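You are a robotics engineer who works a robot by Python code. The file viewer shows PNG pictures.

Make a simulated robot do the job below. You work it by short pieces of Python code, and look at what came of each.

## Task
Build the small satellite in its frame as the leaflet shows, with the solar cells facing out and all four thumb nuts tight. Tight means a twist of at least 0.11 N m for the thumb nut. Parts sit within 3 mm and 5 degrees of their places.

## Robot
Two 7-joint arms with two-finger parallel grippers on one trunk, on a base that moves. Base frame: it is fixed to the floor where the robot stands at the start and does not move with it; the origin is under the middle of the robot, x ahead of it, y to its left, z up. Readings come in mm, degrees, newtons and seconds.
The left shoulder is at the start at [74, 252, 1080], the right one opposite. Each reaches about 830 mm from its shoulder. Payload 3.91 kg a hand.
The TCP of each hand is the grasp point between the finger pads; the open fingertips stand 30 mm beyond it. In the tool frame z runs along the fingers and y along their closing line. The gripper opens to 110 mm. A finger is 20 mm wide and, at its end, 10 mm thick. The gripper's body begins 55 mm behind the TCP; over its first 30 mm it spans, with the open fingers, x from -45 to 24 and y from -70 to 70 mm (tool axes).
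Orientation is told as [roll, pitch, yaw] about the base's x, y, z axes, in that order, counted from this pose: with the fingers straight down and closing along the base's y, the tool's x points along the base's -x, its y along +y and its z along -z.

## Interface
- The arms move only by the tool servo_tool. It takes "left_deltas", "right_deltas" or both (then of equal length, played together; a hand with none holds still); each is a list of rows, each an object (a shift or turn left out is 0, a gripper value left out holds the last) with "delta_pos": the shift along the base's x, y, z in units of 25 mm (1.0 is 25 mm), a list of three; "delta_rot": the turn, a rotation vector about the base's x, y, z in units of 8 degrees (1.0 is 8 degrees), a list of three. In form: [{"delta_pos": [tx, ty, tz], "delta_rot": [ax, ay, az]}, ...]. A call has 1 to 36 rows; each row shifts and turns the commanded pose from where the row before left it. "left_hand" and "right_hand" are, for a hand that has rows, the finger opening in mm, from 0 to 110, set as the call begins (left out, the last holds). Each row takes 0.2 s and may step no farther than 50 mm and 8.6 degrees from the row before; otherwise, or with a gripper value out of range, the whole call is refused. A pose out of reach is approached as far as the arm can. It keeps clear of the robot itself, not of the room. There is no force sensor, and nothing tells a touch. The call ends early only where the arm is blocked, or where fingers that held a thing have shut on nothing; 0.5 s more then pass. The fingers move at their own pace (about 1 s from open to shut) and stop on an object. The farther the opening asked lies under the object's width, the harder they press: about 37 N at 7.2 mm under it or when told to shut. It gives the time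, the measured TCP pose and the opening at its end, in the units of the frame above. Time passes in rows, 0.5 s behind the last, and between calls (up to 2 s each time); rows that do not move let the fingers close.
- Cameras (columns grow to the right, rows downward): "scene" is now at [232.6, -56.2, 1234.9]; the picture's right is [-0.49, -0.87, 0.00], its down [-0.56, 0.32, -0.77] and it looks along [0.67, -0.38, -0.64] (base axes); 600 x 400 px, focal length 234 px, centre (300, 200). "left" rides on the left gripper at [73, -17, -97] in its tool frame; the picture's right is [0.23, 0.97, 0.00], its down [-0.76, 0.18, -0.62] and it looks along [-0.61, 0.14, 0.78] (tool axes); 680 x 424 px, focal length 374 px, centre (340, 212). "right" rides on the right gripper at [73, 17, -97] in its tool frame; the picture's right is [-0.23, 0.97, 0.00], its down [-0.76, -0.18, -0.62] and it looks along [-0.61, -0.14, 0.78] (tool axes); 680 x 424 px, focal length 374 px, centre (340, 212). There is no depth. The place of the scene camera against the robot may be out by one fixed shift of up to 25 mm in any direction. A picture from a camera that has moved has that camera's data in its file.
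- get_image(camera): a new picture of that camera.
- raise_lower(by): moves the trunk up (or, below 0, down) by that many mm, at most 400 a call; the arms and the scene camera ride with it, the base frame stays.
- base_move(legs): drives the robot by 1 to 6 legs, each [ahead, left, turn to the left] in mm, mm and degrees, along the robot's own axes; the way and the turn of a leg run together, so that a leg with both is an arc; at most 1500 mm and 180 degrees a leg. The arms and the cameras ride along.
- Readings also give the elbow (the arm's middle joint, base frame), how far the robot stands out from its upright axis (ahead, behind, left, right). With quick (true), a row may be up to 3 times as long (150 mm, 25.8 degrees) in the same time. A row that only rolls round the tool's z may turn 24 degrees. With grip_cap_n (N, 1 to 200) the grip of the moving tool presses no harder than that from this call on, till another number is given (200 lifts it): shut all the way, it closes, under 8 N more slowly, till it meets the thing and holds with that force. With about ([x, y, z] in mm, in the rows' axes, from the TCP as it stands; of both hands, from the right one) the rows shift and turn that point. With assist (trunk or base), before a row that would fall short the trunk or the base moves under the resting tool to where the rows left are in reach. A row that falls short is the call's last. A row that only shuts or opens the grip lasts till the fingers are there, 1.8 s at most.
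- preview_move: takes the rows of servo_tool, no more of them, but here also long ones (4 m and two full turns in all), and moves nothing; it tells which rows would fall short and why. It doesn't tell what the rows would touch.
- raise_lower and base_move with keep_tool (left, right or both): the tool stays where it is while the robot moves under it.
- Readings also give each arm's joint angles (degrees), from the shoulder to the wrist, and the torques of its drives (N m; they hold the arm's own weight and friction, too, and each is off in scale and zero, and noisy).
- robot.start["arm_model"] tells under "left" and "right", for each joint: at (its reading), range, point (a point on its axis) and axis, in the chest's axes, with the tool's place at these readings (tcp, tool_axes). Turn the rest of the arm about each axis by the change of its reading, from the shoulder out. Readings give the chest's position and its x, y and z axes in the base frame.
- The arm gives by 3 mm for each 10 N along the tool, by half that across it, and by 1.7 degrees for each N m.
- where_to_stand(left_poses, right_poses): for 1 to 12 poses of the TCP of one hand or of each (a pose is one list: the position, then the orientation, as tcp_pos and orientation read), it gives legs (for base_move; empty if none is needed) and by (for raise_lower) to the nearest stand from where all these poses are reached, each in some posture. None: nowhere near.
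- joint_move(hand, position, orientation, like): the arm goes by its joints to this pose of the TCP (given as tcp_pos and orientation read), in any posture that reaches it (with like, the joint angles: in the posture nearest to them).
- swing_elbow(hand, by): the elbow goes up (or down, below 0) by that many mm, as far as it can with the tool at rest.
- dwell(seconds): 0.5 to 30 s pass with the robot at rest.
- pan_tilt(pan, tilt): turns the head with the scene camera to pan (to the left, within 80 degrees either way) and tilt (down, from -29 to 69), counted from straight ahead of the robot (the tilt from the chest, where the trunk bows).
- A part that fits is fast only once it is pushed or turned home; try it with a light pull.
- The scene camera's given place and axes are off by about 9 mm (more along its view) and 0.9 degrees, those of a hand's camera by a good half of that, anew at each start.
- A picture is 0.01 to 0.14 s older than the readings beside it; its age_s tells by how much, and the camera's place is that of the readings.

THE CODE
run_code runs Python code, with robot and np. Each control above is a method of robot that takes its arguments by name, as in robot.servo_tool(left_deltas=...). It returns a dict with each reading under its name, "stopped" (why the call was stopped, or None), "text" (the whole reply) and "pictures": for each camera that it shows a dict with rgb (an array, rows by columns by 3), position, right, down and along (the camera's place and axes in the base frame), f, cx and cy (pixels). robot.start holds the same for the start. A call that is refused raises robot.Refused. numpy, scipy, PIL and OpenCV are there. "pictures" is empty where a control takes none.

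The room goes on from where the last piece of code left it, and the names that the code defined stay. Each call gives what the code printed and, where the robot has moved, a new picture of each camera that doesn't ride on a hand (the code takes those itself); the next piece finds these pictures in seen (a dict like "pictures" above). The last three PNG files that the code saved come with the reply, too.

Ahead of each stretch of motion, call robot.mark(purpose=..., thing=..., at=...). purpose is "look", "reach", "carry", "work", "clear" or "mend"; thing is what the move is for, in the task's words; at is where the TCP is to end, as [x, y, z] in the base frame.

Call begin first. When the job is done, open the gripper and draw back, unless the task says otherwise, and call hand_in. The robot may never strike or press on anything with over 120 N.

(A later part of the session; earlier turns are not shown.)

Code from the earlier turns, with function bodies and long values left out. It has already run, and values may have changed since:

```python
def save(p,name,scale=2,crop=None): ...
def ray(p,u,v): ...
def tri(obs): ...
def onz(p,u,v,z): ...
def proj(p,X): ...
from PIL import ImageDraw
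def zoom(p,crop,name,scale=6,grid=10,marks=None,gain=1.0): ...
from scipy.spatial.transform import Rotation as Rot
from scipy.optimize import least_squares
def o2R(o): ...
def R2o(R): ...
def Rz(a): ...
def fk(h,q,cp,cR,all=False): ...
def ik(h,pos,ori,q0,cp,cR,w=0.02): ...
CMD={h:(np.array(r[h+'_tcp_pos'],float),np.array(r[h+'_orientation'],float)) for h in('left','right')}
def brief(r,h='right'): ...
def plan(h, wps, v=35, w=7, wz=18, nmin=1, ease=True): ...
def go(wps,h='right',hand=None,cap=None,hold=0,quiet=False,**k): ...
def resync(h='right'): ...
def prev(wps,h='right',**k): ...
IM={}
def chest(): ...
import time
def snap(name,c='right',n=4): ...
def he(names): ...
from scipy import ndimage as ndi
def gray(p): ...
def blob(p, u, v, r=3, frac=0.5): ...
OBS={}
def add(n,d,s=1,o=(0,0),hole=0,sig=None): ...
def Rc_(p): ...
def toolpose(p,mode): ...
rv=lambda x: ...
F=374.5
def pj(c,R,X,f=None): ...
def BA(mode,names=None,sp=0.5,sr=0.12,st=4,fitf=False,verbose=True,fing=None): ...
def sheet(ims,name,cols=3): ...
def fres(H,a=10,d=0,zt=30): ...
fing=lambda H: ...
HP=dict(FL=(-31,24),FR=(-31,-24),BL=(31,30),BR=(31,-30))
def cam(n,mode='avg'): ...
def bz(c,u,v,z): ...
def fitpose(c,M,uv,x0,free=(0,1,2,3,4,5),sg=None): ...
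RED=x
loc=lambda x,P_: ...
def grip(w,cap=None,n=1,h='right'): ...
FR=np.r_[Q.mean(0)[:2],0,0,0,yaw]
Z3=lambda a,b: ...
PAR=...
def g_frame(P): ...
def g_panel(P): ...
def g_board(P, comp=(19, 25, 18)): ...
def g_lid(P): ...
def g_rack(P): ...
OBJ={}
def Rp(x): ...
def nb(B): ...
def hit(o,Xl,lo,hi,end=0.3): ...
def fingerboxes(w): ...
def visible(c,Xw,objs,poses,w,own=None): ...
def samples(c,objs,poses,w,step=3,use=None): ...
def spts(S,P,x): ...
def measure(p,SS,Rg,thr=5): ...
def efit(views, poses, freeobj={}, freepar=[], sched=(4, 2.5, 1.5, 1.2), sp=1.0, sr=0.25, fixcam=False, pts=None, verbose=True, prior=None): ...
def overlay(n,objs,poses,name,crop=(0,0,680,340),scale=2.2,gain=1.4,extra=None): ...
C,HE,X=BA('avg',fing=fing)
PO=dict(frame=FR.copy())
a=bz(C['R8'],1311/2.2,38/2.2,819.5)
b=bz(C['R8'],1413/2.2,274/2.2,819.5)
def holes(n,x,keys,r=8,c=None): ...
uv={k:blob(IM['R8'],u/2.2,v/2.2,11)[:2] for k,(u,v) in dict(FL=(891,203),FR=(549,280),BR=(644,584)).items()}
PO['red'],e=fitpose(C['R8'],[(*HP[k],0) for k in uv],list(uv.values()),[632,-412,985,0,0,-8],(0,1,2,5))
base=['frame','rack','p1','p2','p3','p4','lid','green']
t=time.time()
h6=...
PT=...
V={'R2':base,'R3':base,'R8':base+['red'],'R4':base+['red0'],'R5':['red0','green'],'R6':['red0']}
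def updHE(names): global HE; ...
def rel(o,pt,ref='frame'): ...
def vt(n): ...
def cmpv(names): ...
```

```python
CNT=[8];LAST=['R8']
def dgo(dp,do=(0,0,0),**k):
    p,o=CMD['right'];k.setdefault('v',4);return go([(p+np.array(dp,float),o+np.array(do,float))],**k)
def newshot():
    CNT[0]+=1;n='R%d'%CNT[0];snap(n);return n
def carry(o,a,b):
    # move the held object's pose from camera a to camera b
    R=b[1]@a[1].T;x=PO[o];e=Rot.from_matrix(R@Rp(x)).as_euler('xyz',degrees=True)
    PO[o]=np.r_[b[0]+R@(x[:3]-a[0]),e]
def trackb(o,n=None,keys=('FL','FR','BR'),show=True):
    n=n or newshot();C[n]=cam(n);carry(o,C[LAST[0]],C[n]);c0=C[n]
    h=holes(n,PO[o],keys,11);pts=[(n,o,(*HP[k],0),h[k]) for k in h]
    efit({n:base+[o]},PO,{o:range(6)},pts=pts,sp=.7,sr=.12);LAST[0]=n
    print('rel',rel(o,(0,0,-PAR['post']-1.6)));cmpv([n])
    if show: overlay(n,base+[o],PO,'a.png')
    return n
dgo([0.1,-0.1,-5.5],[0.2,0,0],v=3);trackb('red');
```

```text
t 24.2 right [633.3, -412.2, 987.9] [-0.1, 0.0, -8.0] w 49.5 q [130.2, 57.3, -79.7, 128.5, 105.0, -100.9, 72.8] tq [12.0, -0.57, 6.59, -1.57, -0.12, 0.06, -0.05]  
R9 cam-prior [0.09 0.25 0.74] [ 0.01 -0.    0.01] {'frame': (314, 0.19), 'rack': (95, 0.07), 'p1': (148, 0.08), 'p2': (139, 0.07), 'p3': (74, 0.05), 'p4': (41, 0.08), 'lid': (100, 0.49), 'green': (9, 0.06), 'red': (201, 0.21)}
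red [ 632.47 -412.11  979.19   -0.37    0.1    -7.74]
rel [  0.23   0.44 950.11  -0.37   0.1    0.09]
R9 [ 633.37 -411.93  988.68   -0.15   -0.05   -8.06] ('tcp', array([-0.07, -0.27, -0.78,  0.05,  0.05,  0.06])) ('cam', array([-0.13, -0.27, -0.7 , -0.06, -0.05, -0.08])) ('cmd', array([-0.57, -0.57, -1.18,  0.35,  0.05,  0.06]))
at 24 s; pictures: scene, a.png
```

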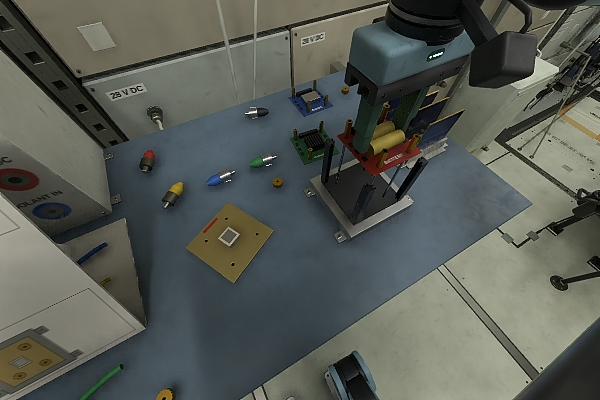

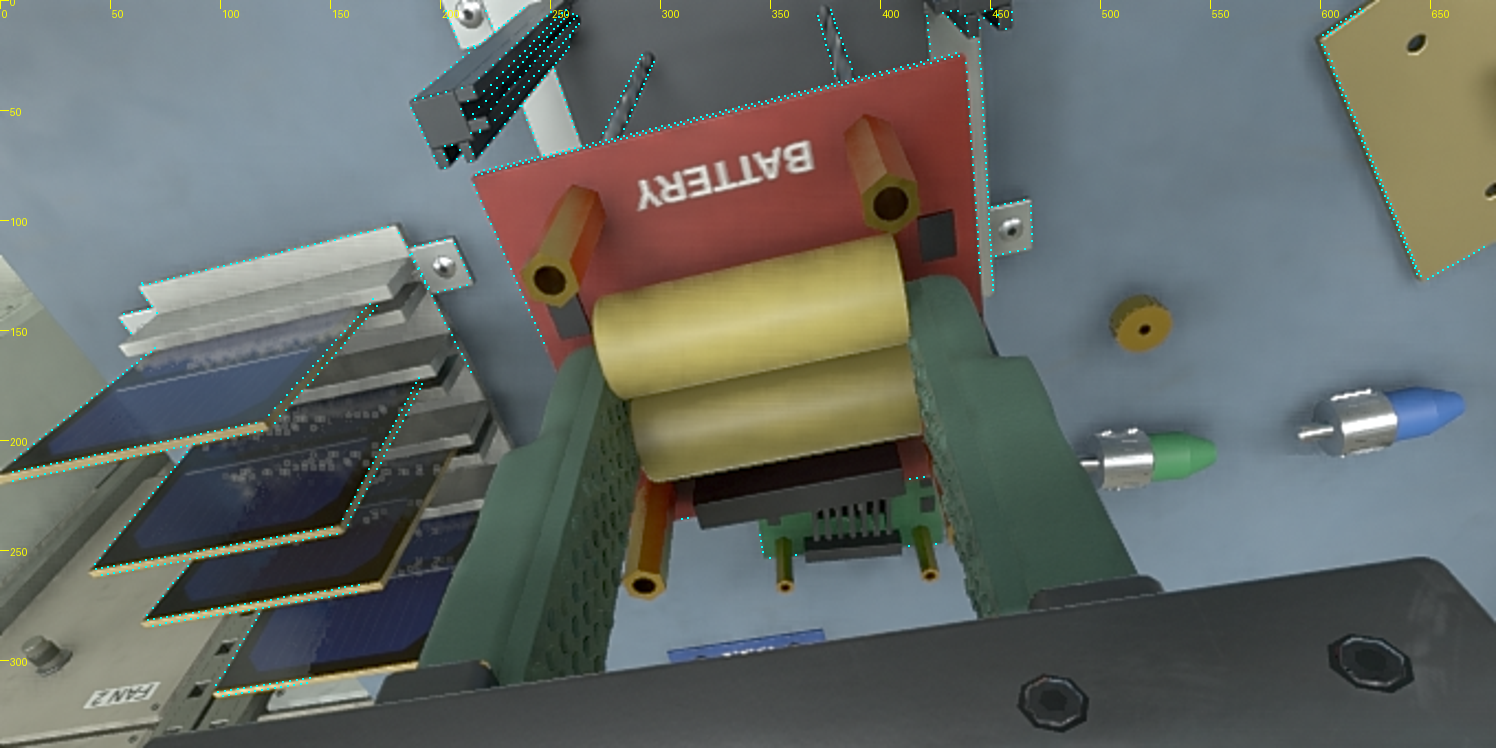

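```python
def dpath(steps,**k):
    p,o=CMD['right'];W=[];Rf=Rz(PO['frame'][5])
    for s in steps:
        s=np.r_[s,np.zeros(6-len(s))];p=p+Rf@s[:3]
        if np.any(s[3:]):
            o2=R2o(rv(Rf@s[3:])@o2R(o));o2[2]+=360*round((o[2]+s[5]-o2[2])/360);o=o2
        W.append((p,o))
    k.setdefault('v',2);return go(W,**k)
dpath([(-.25,-.45,-.7),(0,0,-5)],v=1.3,ease=False);trackb('red');
```

```text
t 25.5 right [632.8, -414.4, 981.4] [-0.1, 0.0, -8.0] w 49.5 q [129.4, 57.7, -80.0, 128.9, 104.1, -100.4, 72.7] tq [12.27, 0.06, 6.75, -1.23, -0.09, 0.03, -0.02]  
R10 cam-prior [-0.12  0.91  0.53] [ 0.    0.02 -0.03] {'frame': (319, 0.2), 'rack': (96, 0.07), 'p1': (145, 0.08), 'p2': (143, 0.08), 'p3': (75, 0.08), 'p4': (41, 0.08), 'lid': (101, 0.6), 'green': (9, 0.07), 'red': (203, 0.27)}
red [ 632.24 -412.82  972.99   -0.36    0.14   -7.74]
rel [  0.09  -0.3  943.91  -0.36   0.14   0.09]
R10 [ 633.15 -412.64  982.5    -0.13   -0.04   -8.07] ('tcp', array([-0.35, -1.76, -1.1 ,  0.03,  0.04,  0.07])) ('cam', array([ 0.69,  0.01,  0.11, -0.03, -0.09, -0.  ])) ('cmd', array([-0.65, -0.27, -0.7 ,  0.33,  0.04,  0.07]))
at 25 s; pictures: scene, a.png
```

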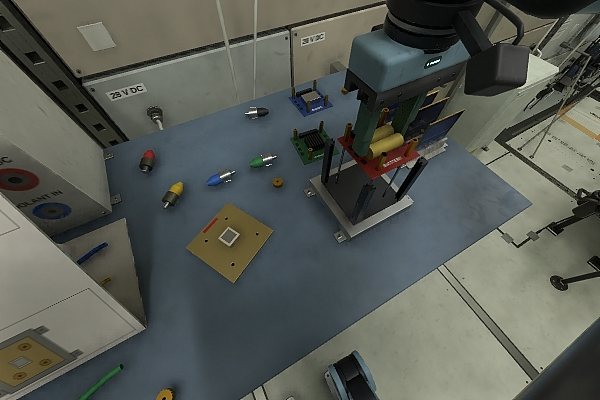

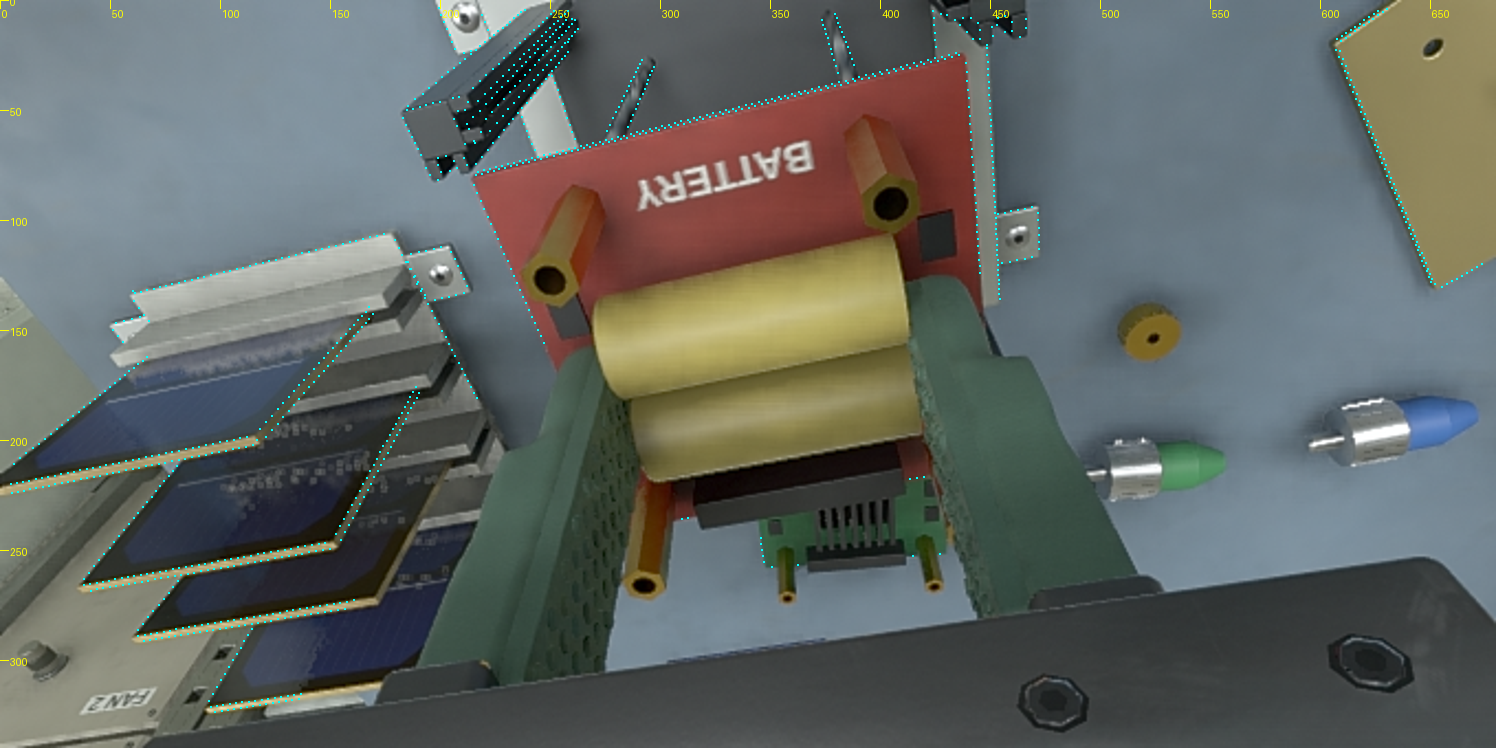

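```python
dpath([(0,.15,-35)],v=6);n=trackb('red')
if abs(vt(n)[2]-CMD['right'][0][2])<2:
    dpath([(0,0,-48)],v=8);n=trackb('red')
zoom(snap('S9','scene'),(280,60,500,260),'b.png',6,gain=1.6)
```

```text
t 27.0 right [632.2, -413.0, 947.1] [0.3, -0.2, -8.1] w 49.5 q [125.4, 58.9, -82.9, 130.9, 98.7, -96.3, 72.4] tq [12.21, 0.48, 6.47, -0.66, 0.03, 0.02, -0.17]  
R11 cam-prior [0.71 0.65 0.27] [0.01 0.   0.  ] {'frame': (436, 0.21), 'rack': (108, 0.07), 'p1': (121, 0.16), 'p2': (155, 0.07), 'p3': (45, 0.07), 'lid': (83, 0.92), 'green': (20, 0.07), 'red': (26, 0.8)}
red [ 629.21 -412.13  942.73    5.17   -0.76   -6.18]
rel [ -2.63   2.78 913.77   5.17  -0.76   1.66]
R11 [ 632.56 -412.73  947.97    0.28   -0.21   -8.09] ('tcp', array([-0.36, -0.27, -0.87,  0.02,  0.01, -0.01])) ('cam', array([-1.06, -1.06,  0.35, -0.04, -0.01,  0.01])) ('cmd', array([-0.05, -0.04, -1.17, -0.08,  0.21,  0.09]))
t 28.4 right [632.1, -413.1, 899.5] [0.3, -0.1, -8.1] w 49.5 q [119.4, 59.5, -85.9, 132.0, 91.0, -92.2, 72.3] tq [12.36, 1.31, 6.8, -0.01, 0.19, -0.04, -0.17]  
R12 cam-prior [0.16 0.57 0.39] [ 0.04 -0.01  0.01] {'frame': (1085, 0.27), 'rack': (56, 0.2), 'p1': (87, 0.15), 'p2': (53, 0.09), 'green': (71, 0.36), 'red': (21, 0.12)}
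red [ 630.23 -413.66  891.12   -0.56    0.38   -8.38]
rel [ -1.92  -1.5  862.04  -0.56   0.38  -0.55]
R12 [ 632.5  -412.8   899.79    0.35   -0.17   -8.08] ('tcp', array([-0.4 , -0.3 , -0.29, -0.05,  0.07, -0.02])) ('cam', array([ 0.03, -0.97, -0.49, -0.03, -0.06,  0.01])) ('cmd', array([ 0.02,  0.04, -0.99, -0.15,  0.17,  0.08]))
at 28 s; pictures: scene, a.png, b.png
```

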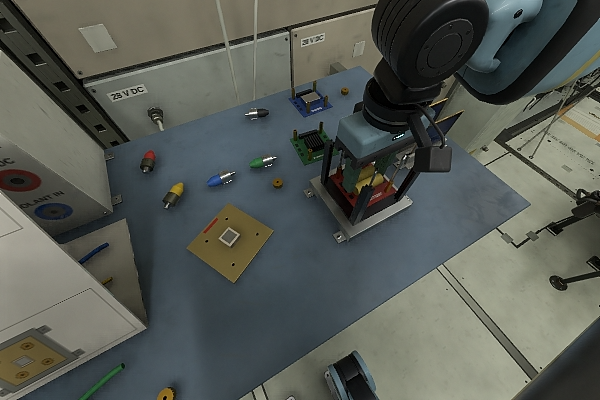

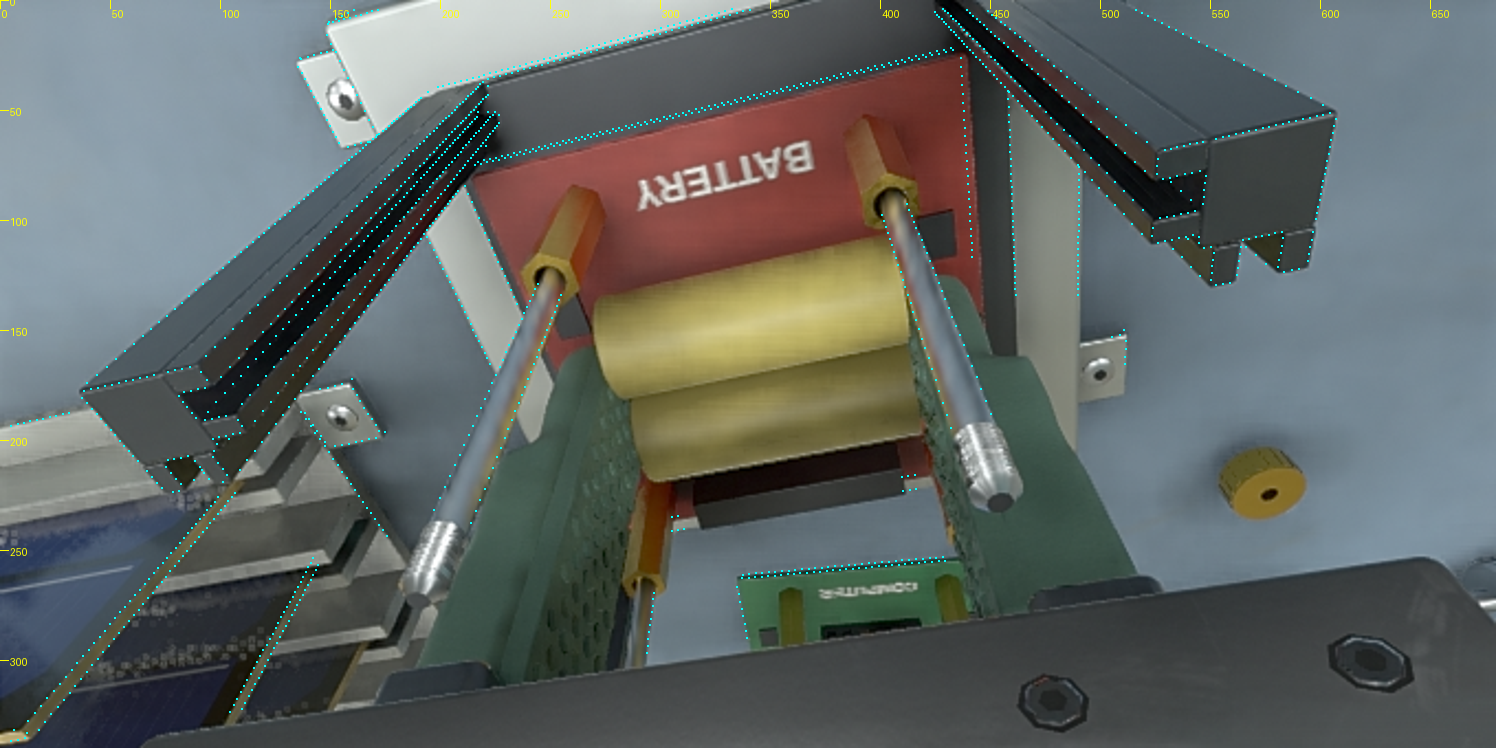

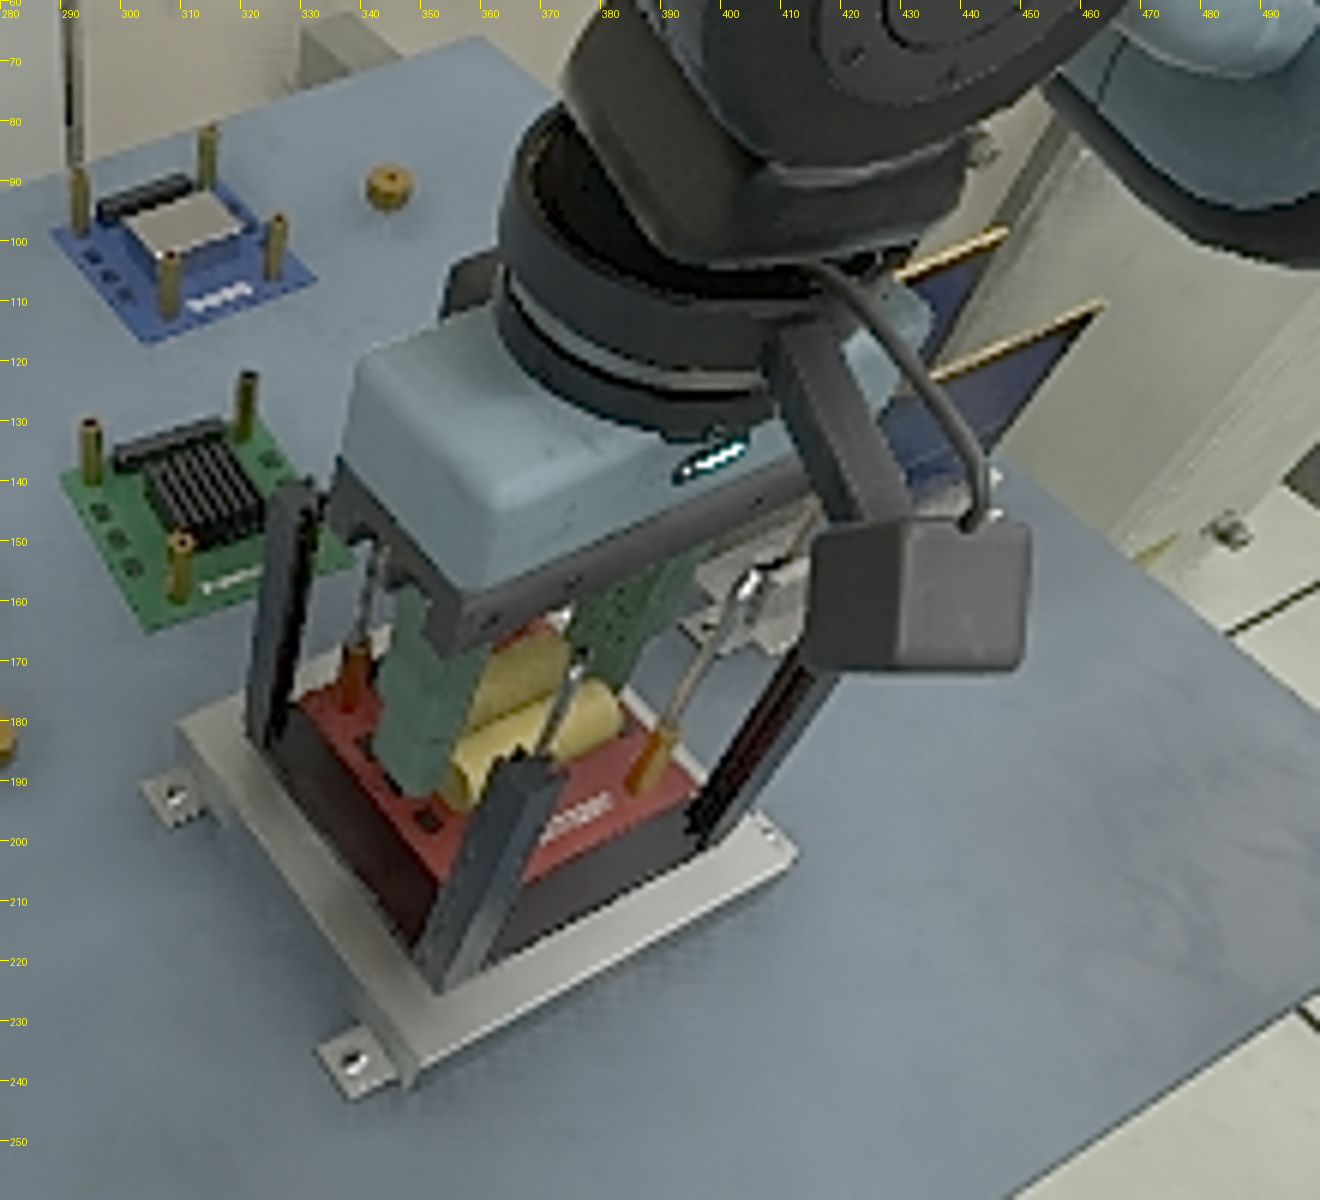

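```python
def scam(n,pts):
    p=IM[n];c0=(np.array(p['position']),Rc_(p));Xs=np.array([a for a,b in pts]);U=np.array([b for a,b in pts])
    def f(x):
        d=(Xs-c0[0]-x[:3])@(rv(x[3:])@c0[1]);return np.r_[(np.array([300,200])+233.5*d[:,:2]/d[:,2:]-U).ravel()/.4,x[:3]/20,x[3:]/1]
    s=least_squares(f,np.zeros(6));print(s.x.round(2),np.abs(s.fun[:-6]*.4).max().round(2));R=rv(s.x[3:])@c0[1]
    return dict(p,position=c0[0]+s.x[:3],right=R[:,0],down=R[:,1],along=R[:,2])
fw=lambda *l:PO['frame'][:3]+Rp(PO['frame'])@np.array(l,float)
z6=lambda a,b:(280+a/6,60+b/6)
SC=scam('S9',[(X['gBL'],z6(91,425)),(X['gBR'],z6(249,377)),(X['gFL'],z6(182,541)),(X['nut3'],z6(392,177)),(fw(-50,50,938),z6(543,795)),(fw(50,50,938),z6(277,490)),(fw(-50,50,838),z6(438,992)),(fw(-64,-64,838),z6(798,854)),(fw(64,64,838),z6(178,724)),(X['rFR'],(225.4,139.7)),(X['rBR'],(219,120.5)),(X['nut2'],(277.4,182))])
def hitplane(o,d,ax,val):
    o=(o-PO['frame'][:3])@Rp(PO['frame']);d=d@Rp(PO['frame']);return (o+d*(val-o[ax])/d[ax]-[0,0,899.8]).round(1)
print('connector',[hitplane(*ray(SC,*z6(*q)),0,45) for q in[(452,263),(437,322),(497,247)]])
print('body left end',[hitplane(*ray(SC,*z6(*q)),1,62) for q in[(338,458),(326,512),(460,604),(443,655)]])
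c=C['R12']
for q in [(152,737),(1432,557)]: print([hitplane(c[0],c[1]@np.array([(q[0]/2.2-340)/F,(q[1]/2.2-212)/F,1]),0,-xx) for xx in (20,22,24)])
print('tip',hitplane(c[0],c[1]@np.array([(1000/2.2-340)/F,(502/2.2-212)/F,1]),0,-31)+[0,0,899.8],'thread start',hitplane(c[0],c[1]@np.array([(975/2.2-340)/F,(422/2.2-212)/F,1]),0,-33)+[0,0,899.8])
# camera housing from S5 and S9 (tool frame)
def totool(n):
    v=vt(n);R=o2R(v[3:]);return dict(SC,position=R.T@(SC['position']-v[:3]),right=R.T@SC['right'],down=R.T@SC['down'],along=R.T@SC['along'])
A,B=totool('R3'),totool('R12')
for qa,qb in [((1172,228),(900,670)),((1365,255),(1022,670)),((932,345),(806,665))]: print(tri([(A,300+qa[0]/5,qa[1]/5),(B,*z6(*qb))]))
```

```text
[ 29.2    2.59 -20.83   0.15   0.38  -0.77] 1.0
connector [array([45. , 15.4, 91.4]), array([45. , 15.8, 76.6]), array([45. ,  3.4, 91.1])]
body left end [array([16.6, 62. , 81. ]), array([17.3, 62. , 65.3]), array([-25.2,  62. ,  78.8]), array([-24.9,  62. ,  63.3])]
[array([-20. , -57.4,  51.3]), array([-22. , -54.7,  53. ]), array([-24. , -52.1,  54.7])]
[array([-20. ,  55.2,  52.4]), array([-22. ,  53.7,  54.1]), array([-24. ,  52.2,  55.7])]
tip [-31.   23.9 950.1] thread start [-33.   23.8 942.4]
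(array([  89.9,   38.3, -115.3]), [0.4, 0.4])
(array([  97.9,   18.2, -111.9]), [0.2, 0.2])
(array([ 75.5,  32.6, -97. ]), [0.0, 0.0])
at 28 s; pictures: none, as the robot has not moved
```

```python
def trackb(o,n=None,keys=('FL','FR','BR'),show=True,r=11):
    n=n or newshot();C[n]=cam(n);carry(o,C[LAST[0]],C[n])
    h=holes(n,PO[o],keys,r);pts=[(n,o,(*HP[k],0),h[k]) for k in h]
    if keys: efit({n:base+[o]},PO,{o:range(6)},pts=pts,sp=.7,sr=.1)
    else:
        c0=C[n];x0=PO[o].copy();efit({n:base+[o]},PO,{o:(0,1,2)},sp=.7,sr=.1);x1=PO[o].copy();PO[o]=x0;carry(o,c0,C[n]);print('slip',(x1-PO[o])[:3].round(2))
    LAST[0]=n
    print('rel',rel(o,(0,0,-PAR['post']-1.6)));cmpv([n])
    if show: overlay(n,base+[o],PO,'a.png')
    return n
PO['red']=np.array([632.24,-412.82,972.99,-.36,.14,-7.74]);carry('red',C['R10'],C['R12']);PAR['ztip']=950
dpath([(0,0,-10)],v=4);n=trackb('red',keys=())
if abs(vt(n)[2]-CMD['right'][0][2])<1.8:
    dpath([(0,0,-10.5)],v=3);n=trackb('red',keys=())
```

```text
t 29.5 right [631.5, -412.3, 890.7] [0.3, -0.1, -8.1] w 49.5 q [118.2, 59.5, -86.5, 132.0, 89.5, -91.3, 72.2] tq [11.8, 0.4, 6.72, -0.01, -0.09, 0.01, -0.09]  
R13 cam-prior [ 1.11 -0.16 -0.41] [ 0.11  0.01 -0.  ] {'frame': (1342, 0.27), 'rack': (48, 0.26), 'p1': (62, 0.18), 'p2': (46, 0.08), 'green': (71, 0.4), 'red': (199, 0.55)}
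red [ 632.15 -412.8   881.25    0.05   -0.05   -7.75]
slip [0.26 0.11 0.35]
rel [ -0.17  -0.17 851.81   0.15  -0.02   0.08]
R13 [ 632.75 -412.81  890.41    0.38   -0.2    -8.08] ('tcp', array([-1.25,  0.51,  0.29, -0.08,  0.1 , -0.02])) ('cam', array([-0.93, -0.56,  0.67, -0.13, -0.16,  0.03])) ('cmd', array([-0.24,  0.05, -1.61, -0.18,  0.2 ,  0.08]))
t 30.5 right [633.6, -413.8, 881.6] [0.2, -0.1, -8.1] w 49.5 q [117.2, 59.4, -87.0, 131.8, 88.1, -90.8, 72.1] tq [10.43, 0.85, 5.75, 0.03, -0.4, 0.16, -0.01]  
R14 cam-prior [-0.36  0.71  0.79] [ 0.05 -0.05  0.  ] {'frame': (1519, 0.28), 'rack': (51, 0.28), 'p1': (48, 0.18), 'p2': (37, 0.08), 'green': (71, 0.42), 'red': (199, 0.56)}
red [ 632.51 -412.98  873.27   -0.05    0.01   -7.79]
slip [0.32 0.06 0.22]
rel [  0.15  -0.34 843.96  -0.    -0.03   0.05]
R14 [ 633.05 -412.92  882.56    0.23   -0.21   -8.11] ('tcp', array([ 0.55, -0.88, -0.96, -0.03,  0.11,  0.01])) ('cam', array([ 0.  , -0.7 , -0.71, -0.08, -0.02, -0.02])) ('cmd', array([-0.54,  0.16, -4.26, -0.03,  0.21,  0.11]))
at 31 s; pictures: scene, a.png
```

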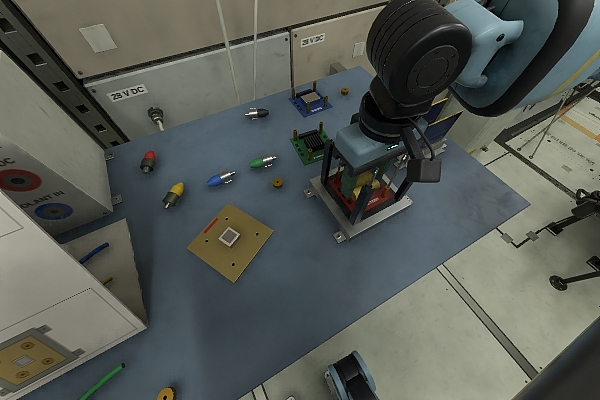

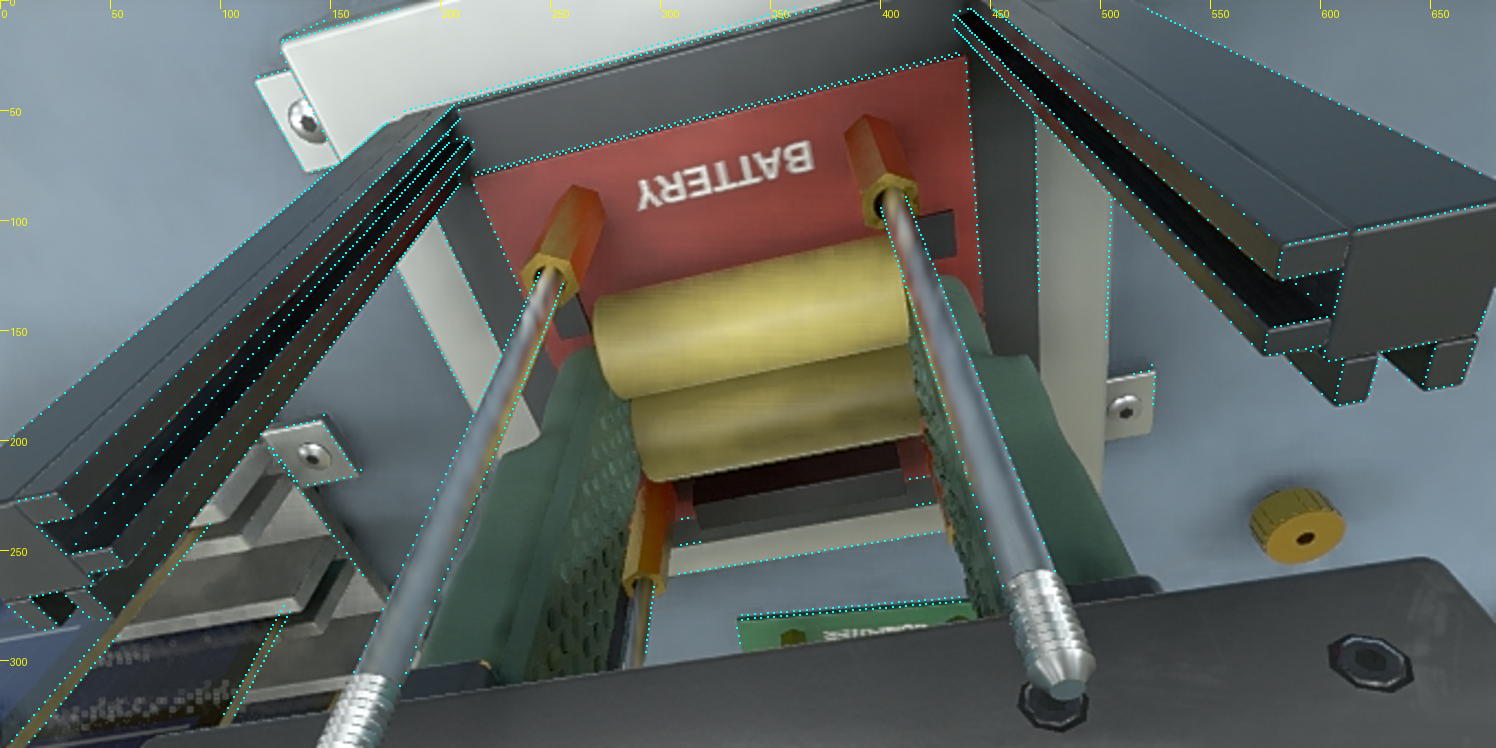

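```python
robot.mark(purpose='clear',thing='red board',at=[632.6,-412.7,990])
p,o=CMD['right']
go([(p+[0,0,3.5],o)],hand=62,nmin=3)
go([(p+[0,0,112],o)],v=22)
n=newshot();C[n]=cam(n);efit({n:base+['red']},PO,dict(red=(0,1,2,5)),sp=.7,sr=.1);print(rel('red',(0,0,-29.1)));overlay(n,base+['red'],PO,'a.png');NE=[n]
robot.mark(purpose='reach',thing='green board',at=[779.3,-428.8,853])
go([([690,-418,998],[0,0,-10]),([760,-427,965],[0,0,-13]),([779.3,-428.8,895],[0,0,-13.7])],v=25,hand=50)
n=newshot();C[n]=cam(n);h=holes(n,PO['green'],HP,8)
efit({n:base},PO,dict(green=(0,1,2,5)),sp=.7,sr=.1,pts=[(n,'green',(*HP[k],0),h[k]) for k in h]);cmpv([n]);overlay(n,base,PO,'b.png');LAST[0]=n
```

```text
t 31.4 right [632.0, -411.7, 883.5] [0.2, -0.2, -8.1] w 62.4 q [117.3, 59.4, -86.9, 132.0, 88.2, -90.9, 72.3] tq [12.28, 1.44, 6.33, -0.06, 0.06, -0.04, -0.13]  
t 32.8 right [632.8, -413.2, 991.1] [0.2, -0.2, -8.1] w 62.4 q [128.4, 57.6, -78.2, 128.8, 104.4, -101.2, 72.9] tq [11.9, -0.55, 6.42, -1.51, 0.04, -0.02, -0.08]  
R15 cam-prior [-0.68  0.81  0.86] [ 0.01 -0.03  0.01] {'frame': (799, 0.2), 'rack': (91, 0.08), 'p1': (148, 0.08), 'p2': (138, 0.08), 'p3': (59, 0.08), 'p4': (25, 0.17), 'lid': (107, 0.58), 'green': (96, 0.17), 'red': (113, 0.16)}
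red [ 632.5  -413.14  872.88   -0.     -0.03   -7.69]
[  0.47  -0.39 843.78  -0.    -0.03   0.15]
t 35.1 right [780.4, -429.0, 896.2] [-0.2, 0.2, -13.7] w 50.7 q [120.2, 44.2, -87.7, 97.8, 89.7, -92.0, 59.1] tq [16.56, 1.1, 7.92, -0.06, -0.09, 0.06, -0.16]  
R16 cam-prior [ 2.13  3.19 -2.17] [-0.98  0.55 -0.06] {'rack': (138, 0.23), 'p4': (25, 0.37), 'green': (152, 0.34)}
green [ 779.18 -428.26  846.91    0.      0.    -14.  ]
R16 [ 781.66 -427.62  893.6    -1.29    0.5   -13.77] ('tcp', array([-1.26, -1.38,  2.6 ,  1.09, -0.3 ,  0.07])) ('cam', array([-1.06, -1.53,  1.91,  1.07, -0.3 ,  0.05])) ('cmd', array([-2.36, -1.18,  1.4 ,  1.29, -0.5 ,  0.07]))
at 35 s; pictures: scene, a.png, b.png
```

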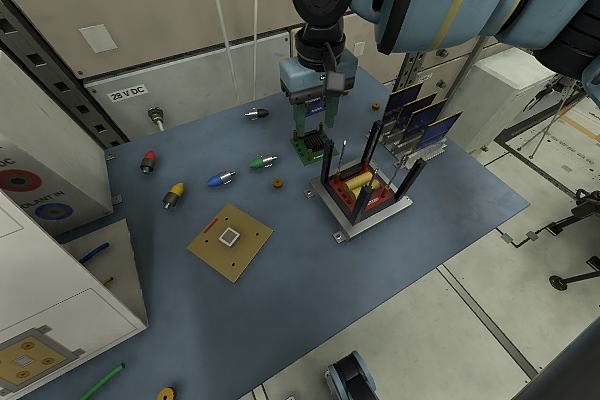

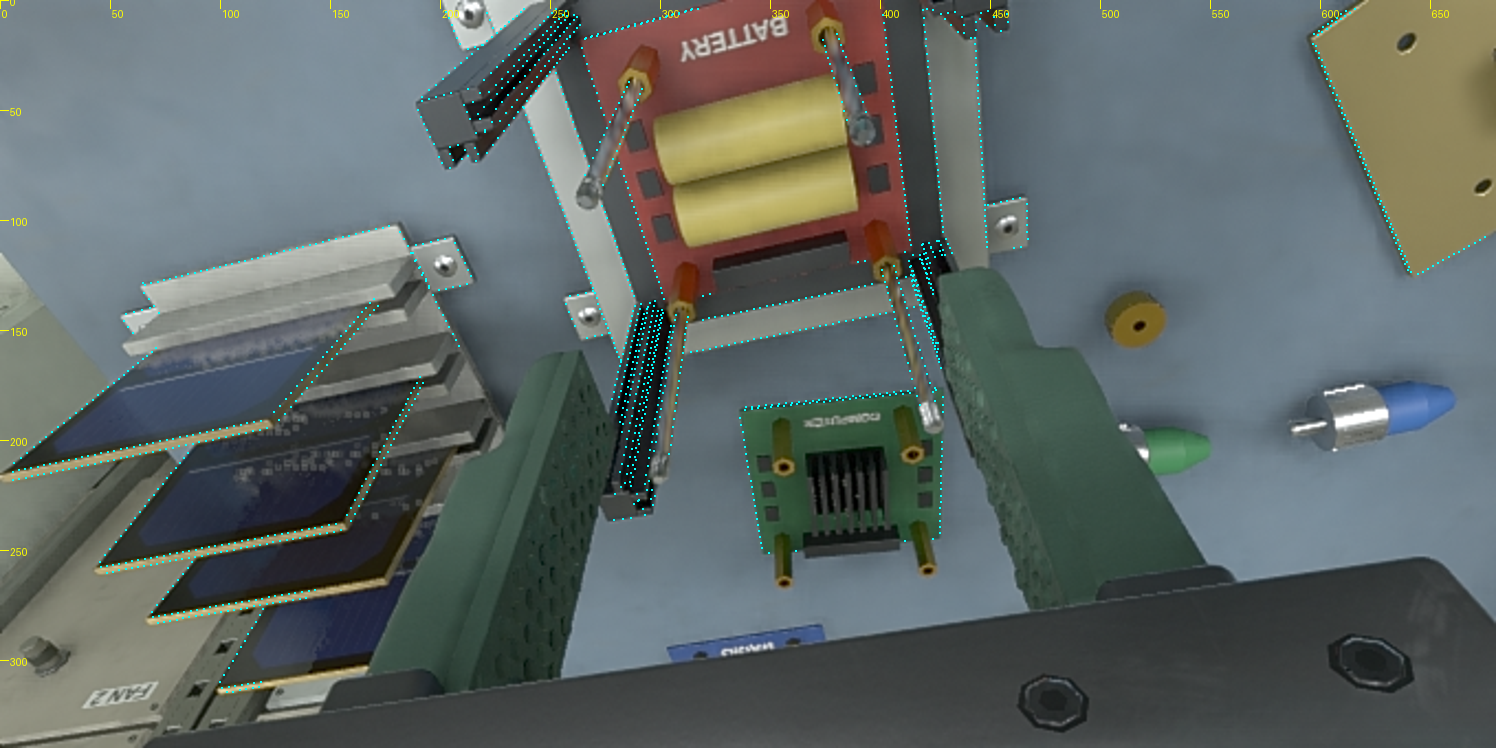

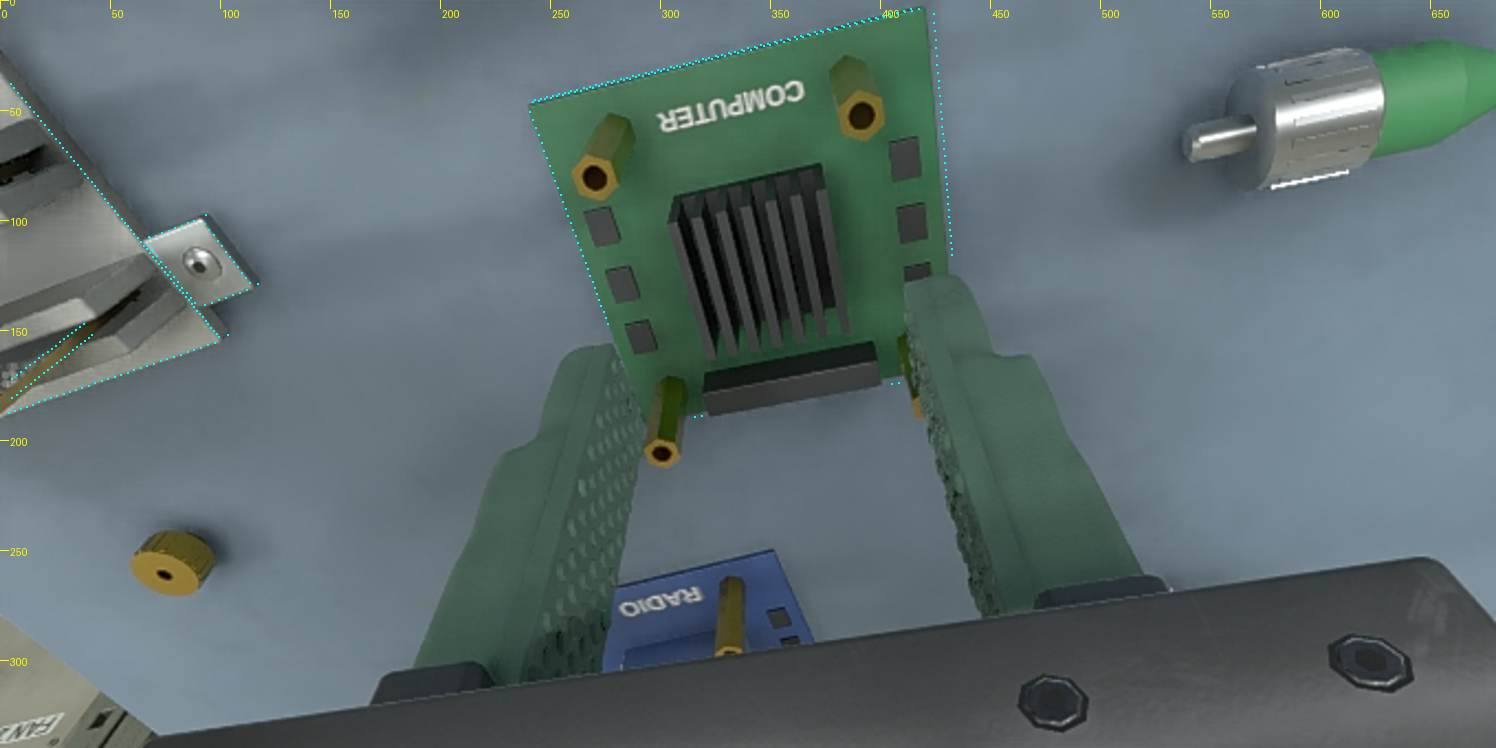

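```python
n='R16';C[n]=cam(n);PO['green']=np.array([779.27,-428.79,846.78,0,0,-13.72]);h=holes(n,PO['green'],('FL','FR','BR'),9)
efit({n:base},PO,dict(green=(0,1,2,5)),sp=.7,sr=.1,pts=[(n,'green',(*HP[k],0),h[k]) for k in h]);cmpv([n])
g=PO['green']
print('base',[loc(g,bz(C[n],u/2.2,v/2.2,g[2]-27.5)) for u,v in[(673,196),(822,163)]])
for hh in(10,14,18):print(hh,[loc(g,bz(C[n],u/2.2,v/2.2,g[2]-27.5+hh))[:2] for u,v in[(667,223),(826,188),(851,331),(708,360)]])
```

```text
R16 cam-prior [-0.46  0.65  0.77] [ 0.01 -0.2   0.07] {'rack': (136, 0.18), 'p4': (35, 0.29), 'green': (188, 0.31)}
green [ 779.07 -428.45  847.41    0.      0.    -13.67]
R16 [ 780.42 -428.32  896.86   -0.15    0.01  -13.64] ('tcp', array([-0.02, -0.68, -0.66, -0.05,  0.19, -0.06])) ('cam', array([ 0.18, -0.83, -1.35, -0.06,  0.19, -0.09])) ('cmd', array([-1.12, -0.48, -1.86,  0.15, -0.01, -0.06]))
base [array([-15.7, -16.3, -27.5]), array([-15.6,  16.1, -27.5])]
10 [array([-13.9, -17.2]), array([-13.8,  16. ]), array([19.3, 16.1]), array([ 19.6, -17.2])]
14 [array([-15.3, -16.4]), array([-15.3,  16. ]), array([17. , 16.1]), array([ 17.3, -16.4])]
18 [array([-16.8, -15.6]), array([-16.7,  16. ]), array([14.8, 16.1]), array([ 15.1, -15.6])]
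at 35 s; pictures: none, as the robot has not moved
```

```python
OBJ['green']=lambda P:g_board(P,(16.5,16.5,16))
go([([778.4,-428.8,852],[0,0,-13.7])],v=11)
r=grip(0)
n=newshot();C[n]=cam(n);h=holes(n,PO['green'],('FL','FR'),12)
efit({n:base},PO,dict(green=(0,1,2,5)),sp=.7,sr=.1,pts=[(n,'green',(*HP[k],0),h[k]) for k in h]);cmpv([n]);overlay(n,base,PO,'b.png');LAST[0]=n
assert 28<r['right_width']<34
base=['frame','rack','p1','p2','p3','p4','lid','red']
robot.mark(purpose='carry',thing='green board',at=[632.6,-412.6,909])
go([([779,-428.8,920],[0,0,-13]),([750,-426,995],[0,0,-11]),([660,-416,1008],[0,0,-8.2]),([632.3,-412.7,997],[0,0,-8])],v=28)
n=trackb('green',keys=('FL','FR'))
```

```text
t 36.6 right [779.0, -428.5, 852.4] [-0.1, 0.2, -13.8] w 50.7 q [115.8, 44.2, -88.9, 97.8, 86.0, -88.2, 59.2] tq [16.74, 0.96, 7.57, 0.64, -0.04, 0.11, -0.05]  
t 37.1 right [779.0, -428.5, 852.3] [-0.1, 0.3, -13.8] w 30.9 q [115.8, 44.2, -88.8, 97.8, 86.0, -88.2, 59.2] tq [16.74, 0.89, 7.53, 0.04, 0.06, -0.05, -0.13]  
R17 cam-prior [ 0.36 -0.39  1.14] [0.08 0.03 0.2 ] {'frame': (2, 1.6), 'rack': (93, 0.28), 'green': (211, 0.25)}
green [ 779.18 -428.42  847.16    0.      0.    -13.65]
R17 [ 779.29 -428.07  853.74   -0.08    0.24  -13.63] ('tcp', array([-0.29, -0.43, -1.44, -0.02,  0.06, -0.17])) ('cam', array([-0.57,  0.44, -0.68, -0.13, -0.16, -0.22])) ('cmd', array([-0.89, -0.73, -1.74,  0.08, -0.24, -0.07]))
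t 39.6 right [632.4, -411.2, 995.4] [0.0, 0.2, -8.3] w 30.7 q [130.3, 57.2, -78.9, 127.9, 105.8, -101.6, 72.8] tq [11.96, -1.14, 6.88, -1.87, 0.04, -0.11, -0.06]  
R18 cam-prior [ 1.09 -0.5   1.08] [-0.02 -0.05  0.07] {'frame': (234, 0.2), 'rack': (87, 0.07), 'p1': (145, 0.08), 'p2': (134, 0.08), 'p3': (114, 0.08), 'p4': (65, 0.17), 'lid': (105, 0.53), 'red': (49, 0.19), 'green': (211, 0.62)}
green [ 633.38 -412.65  990.11   -0.03    0.06   -8.18]
rel [  1.22   0.2  961.02  -0.03   0.06  -0.34]
R18 [ 633.46 -412.32  996.79   -0.04    0.1    -8.17] ('tcp', array([-1.06,  1.12, -1.39,  0.04,  0.1 , -0.13])) ('cam', array([-1.37, -0.23, -0.93, -0.01,  0.02, -0.02])) ('cmd', array([-1.16, -0.38,  0.21,  0.04, -0.1 ,  0.17]))
at 40 s; pictures: scene, b.png, a.png
```

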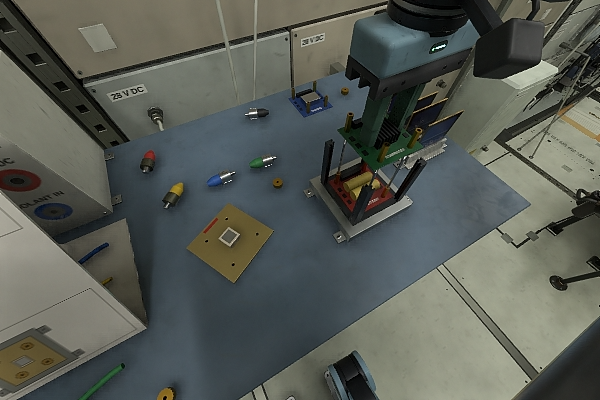

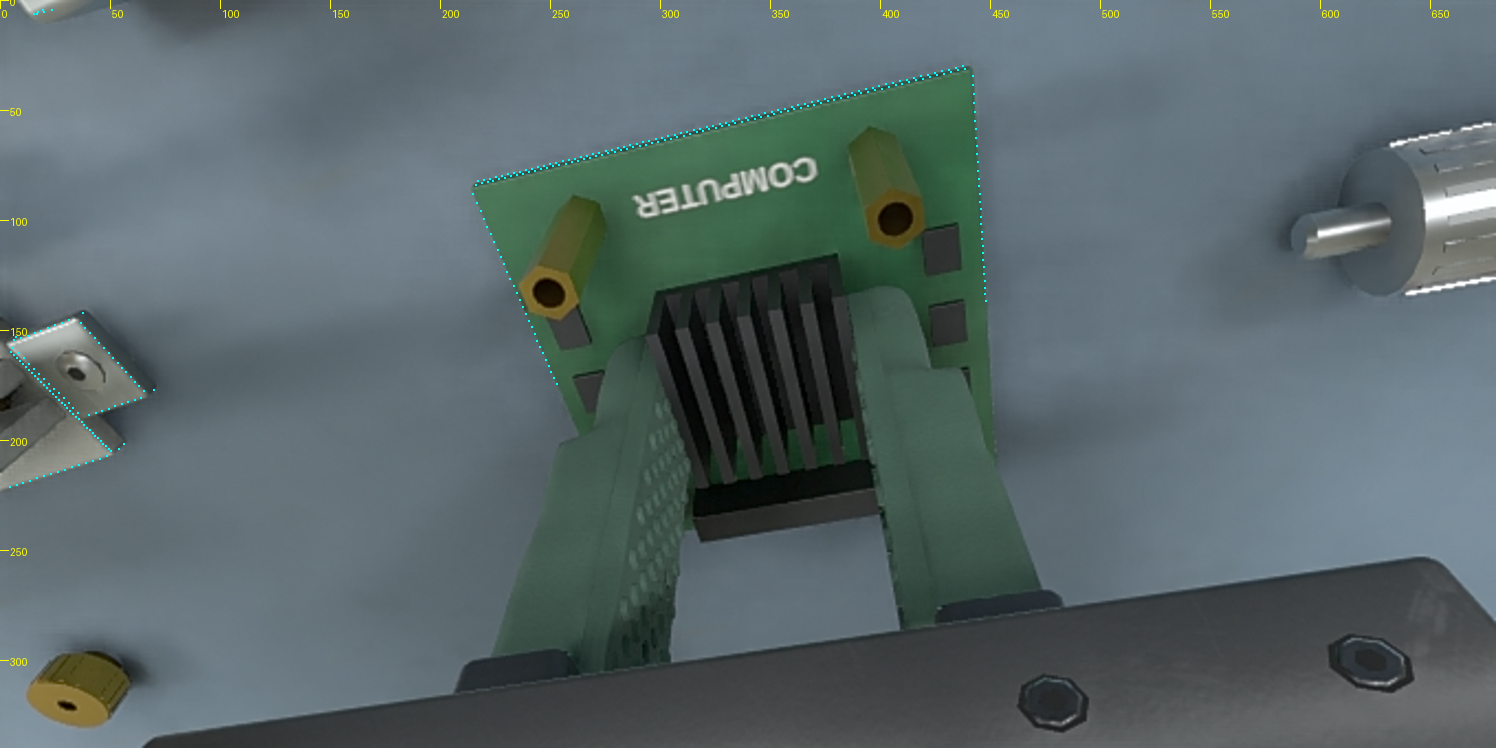

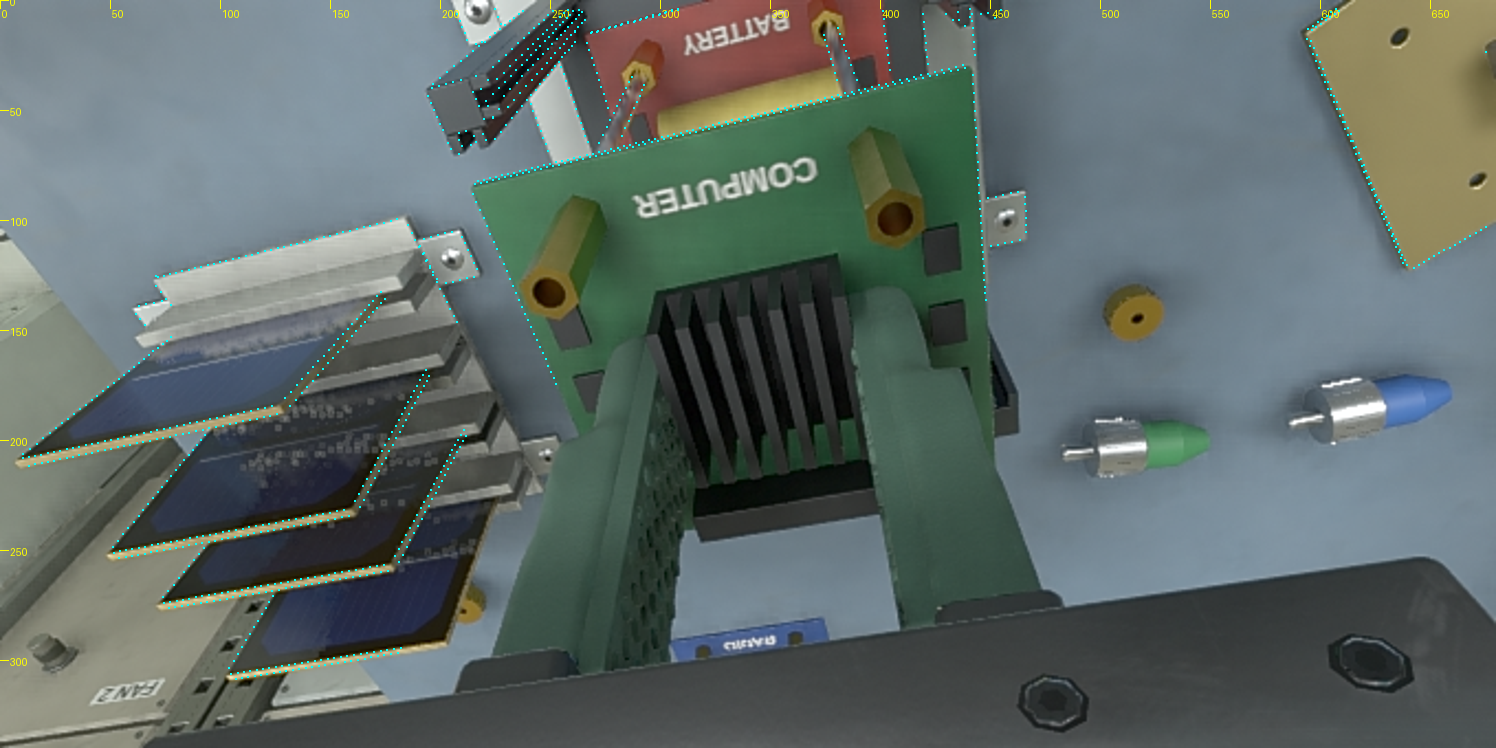

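```python
BB=(0,0,-29.1)
def thread(o,keys=('FL','FR')):
    e=rel(o,BB);dpath([(-e[0],-e[1],951.2-e[2],0,0,-e[5])],v=3.5);n=trackb(o,keys=keys);e=rel(o,BB)
    if np.hypot(*e[:2])<1.0:
        dpath([(-e[0]*.7,-e[1]*.7,-1,0,0,-e[5]*.7),(0,0,-6)],v=1.8,ease=False);n=trackb(o,keys=keys)
    return n
n=thread('green')
```

```text
t 40.7 right [632.3, -411.1, 988.1] [-0.1, 0.3, -7.5] w 30.7 q [129.2, 57.6, -79.2, 128.8, 104.7, -100.9, 72.4] tq [12.23, 0.07, 6.84, -1.66, -0.08, 0.08, -0.08]  
R19 cam-prior [-0.43 -0.54  0.32] [-0.01 -0.1  -0.02] {'frame': (306, 0.21), 'rack': (91, 0.07), 'p1': (146, 0.08), 'p2': (140, 0.07), 'p3': (120, 0.07), 'p4': (65, 0.07), 'lid': (114, 0.6), 'red': (65, 0.2), 'green': (211, 0.61)}
green [ 631.61 -412.77  981.58   -0.06    0.11   -7.63]
rel [ -0.53  -0.18 952.49  -0.06   0.11   0.2 ]
R19 [ 631.69 -412.45  988.25   -0.07    0.14   -7.62] ('tcp', array([ 0.61,  1.35, -0.15, -0.03,  0.16,  0.12])) ('cam', array([-0.07, -0.19, -0.75,  0.02,  0.04, -0.08])) ('cmd', array([-0.63, -0.29, -1.06,  0.07, -0.14, -0.04]))
t 41.9 right [631.7, -412.4, 980.8] [0.0, 0.3, -7.5] w 30.7 q [128.4, 57.8, -79.6, 129.2, 103.7, -100.3, 72.4] tq [11.72, -0.32, 6.34, -1.18, -0.11, 0.0, -0.08]  
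R20 cam-prior [ 0.24  0.23 -0.27] [ 0.02 -0.04  0.02] {'frame': (322, 0.2), 'rack': (98, 0.07), 'p1': (144, 0.09), 'p2': (142, 0.08), 'p3': (123, 0.08), 'p4': (67, 0.17), 'lid': (115, 0.64), 'red': (72, 0.2), 'green': (209, 0.31)}
green [ 631.94 -412.7   974.6    -0.04    0.17   -7.81]
rel [ -0.24  -0.06 945.51  -0.04   0.17   0.02]
R20 [ 631.96 -412.32  981.21   -0.04    0.14   -7.63] ('tcp', array([-0.26, -0.08, -0.41,  0.04,  0.16,  0.13])) ('cam', array([-0.4 , -0.5 ,  0.86, -0.09, -0.08, -0.17])) ('cmd', array([-0.51, -0.34, -1.02,  0.04, -0.14, -0.17]))
at 42 s; pictures: scene, a.png
```

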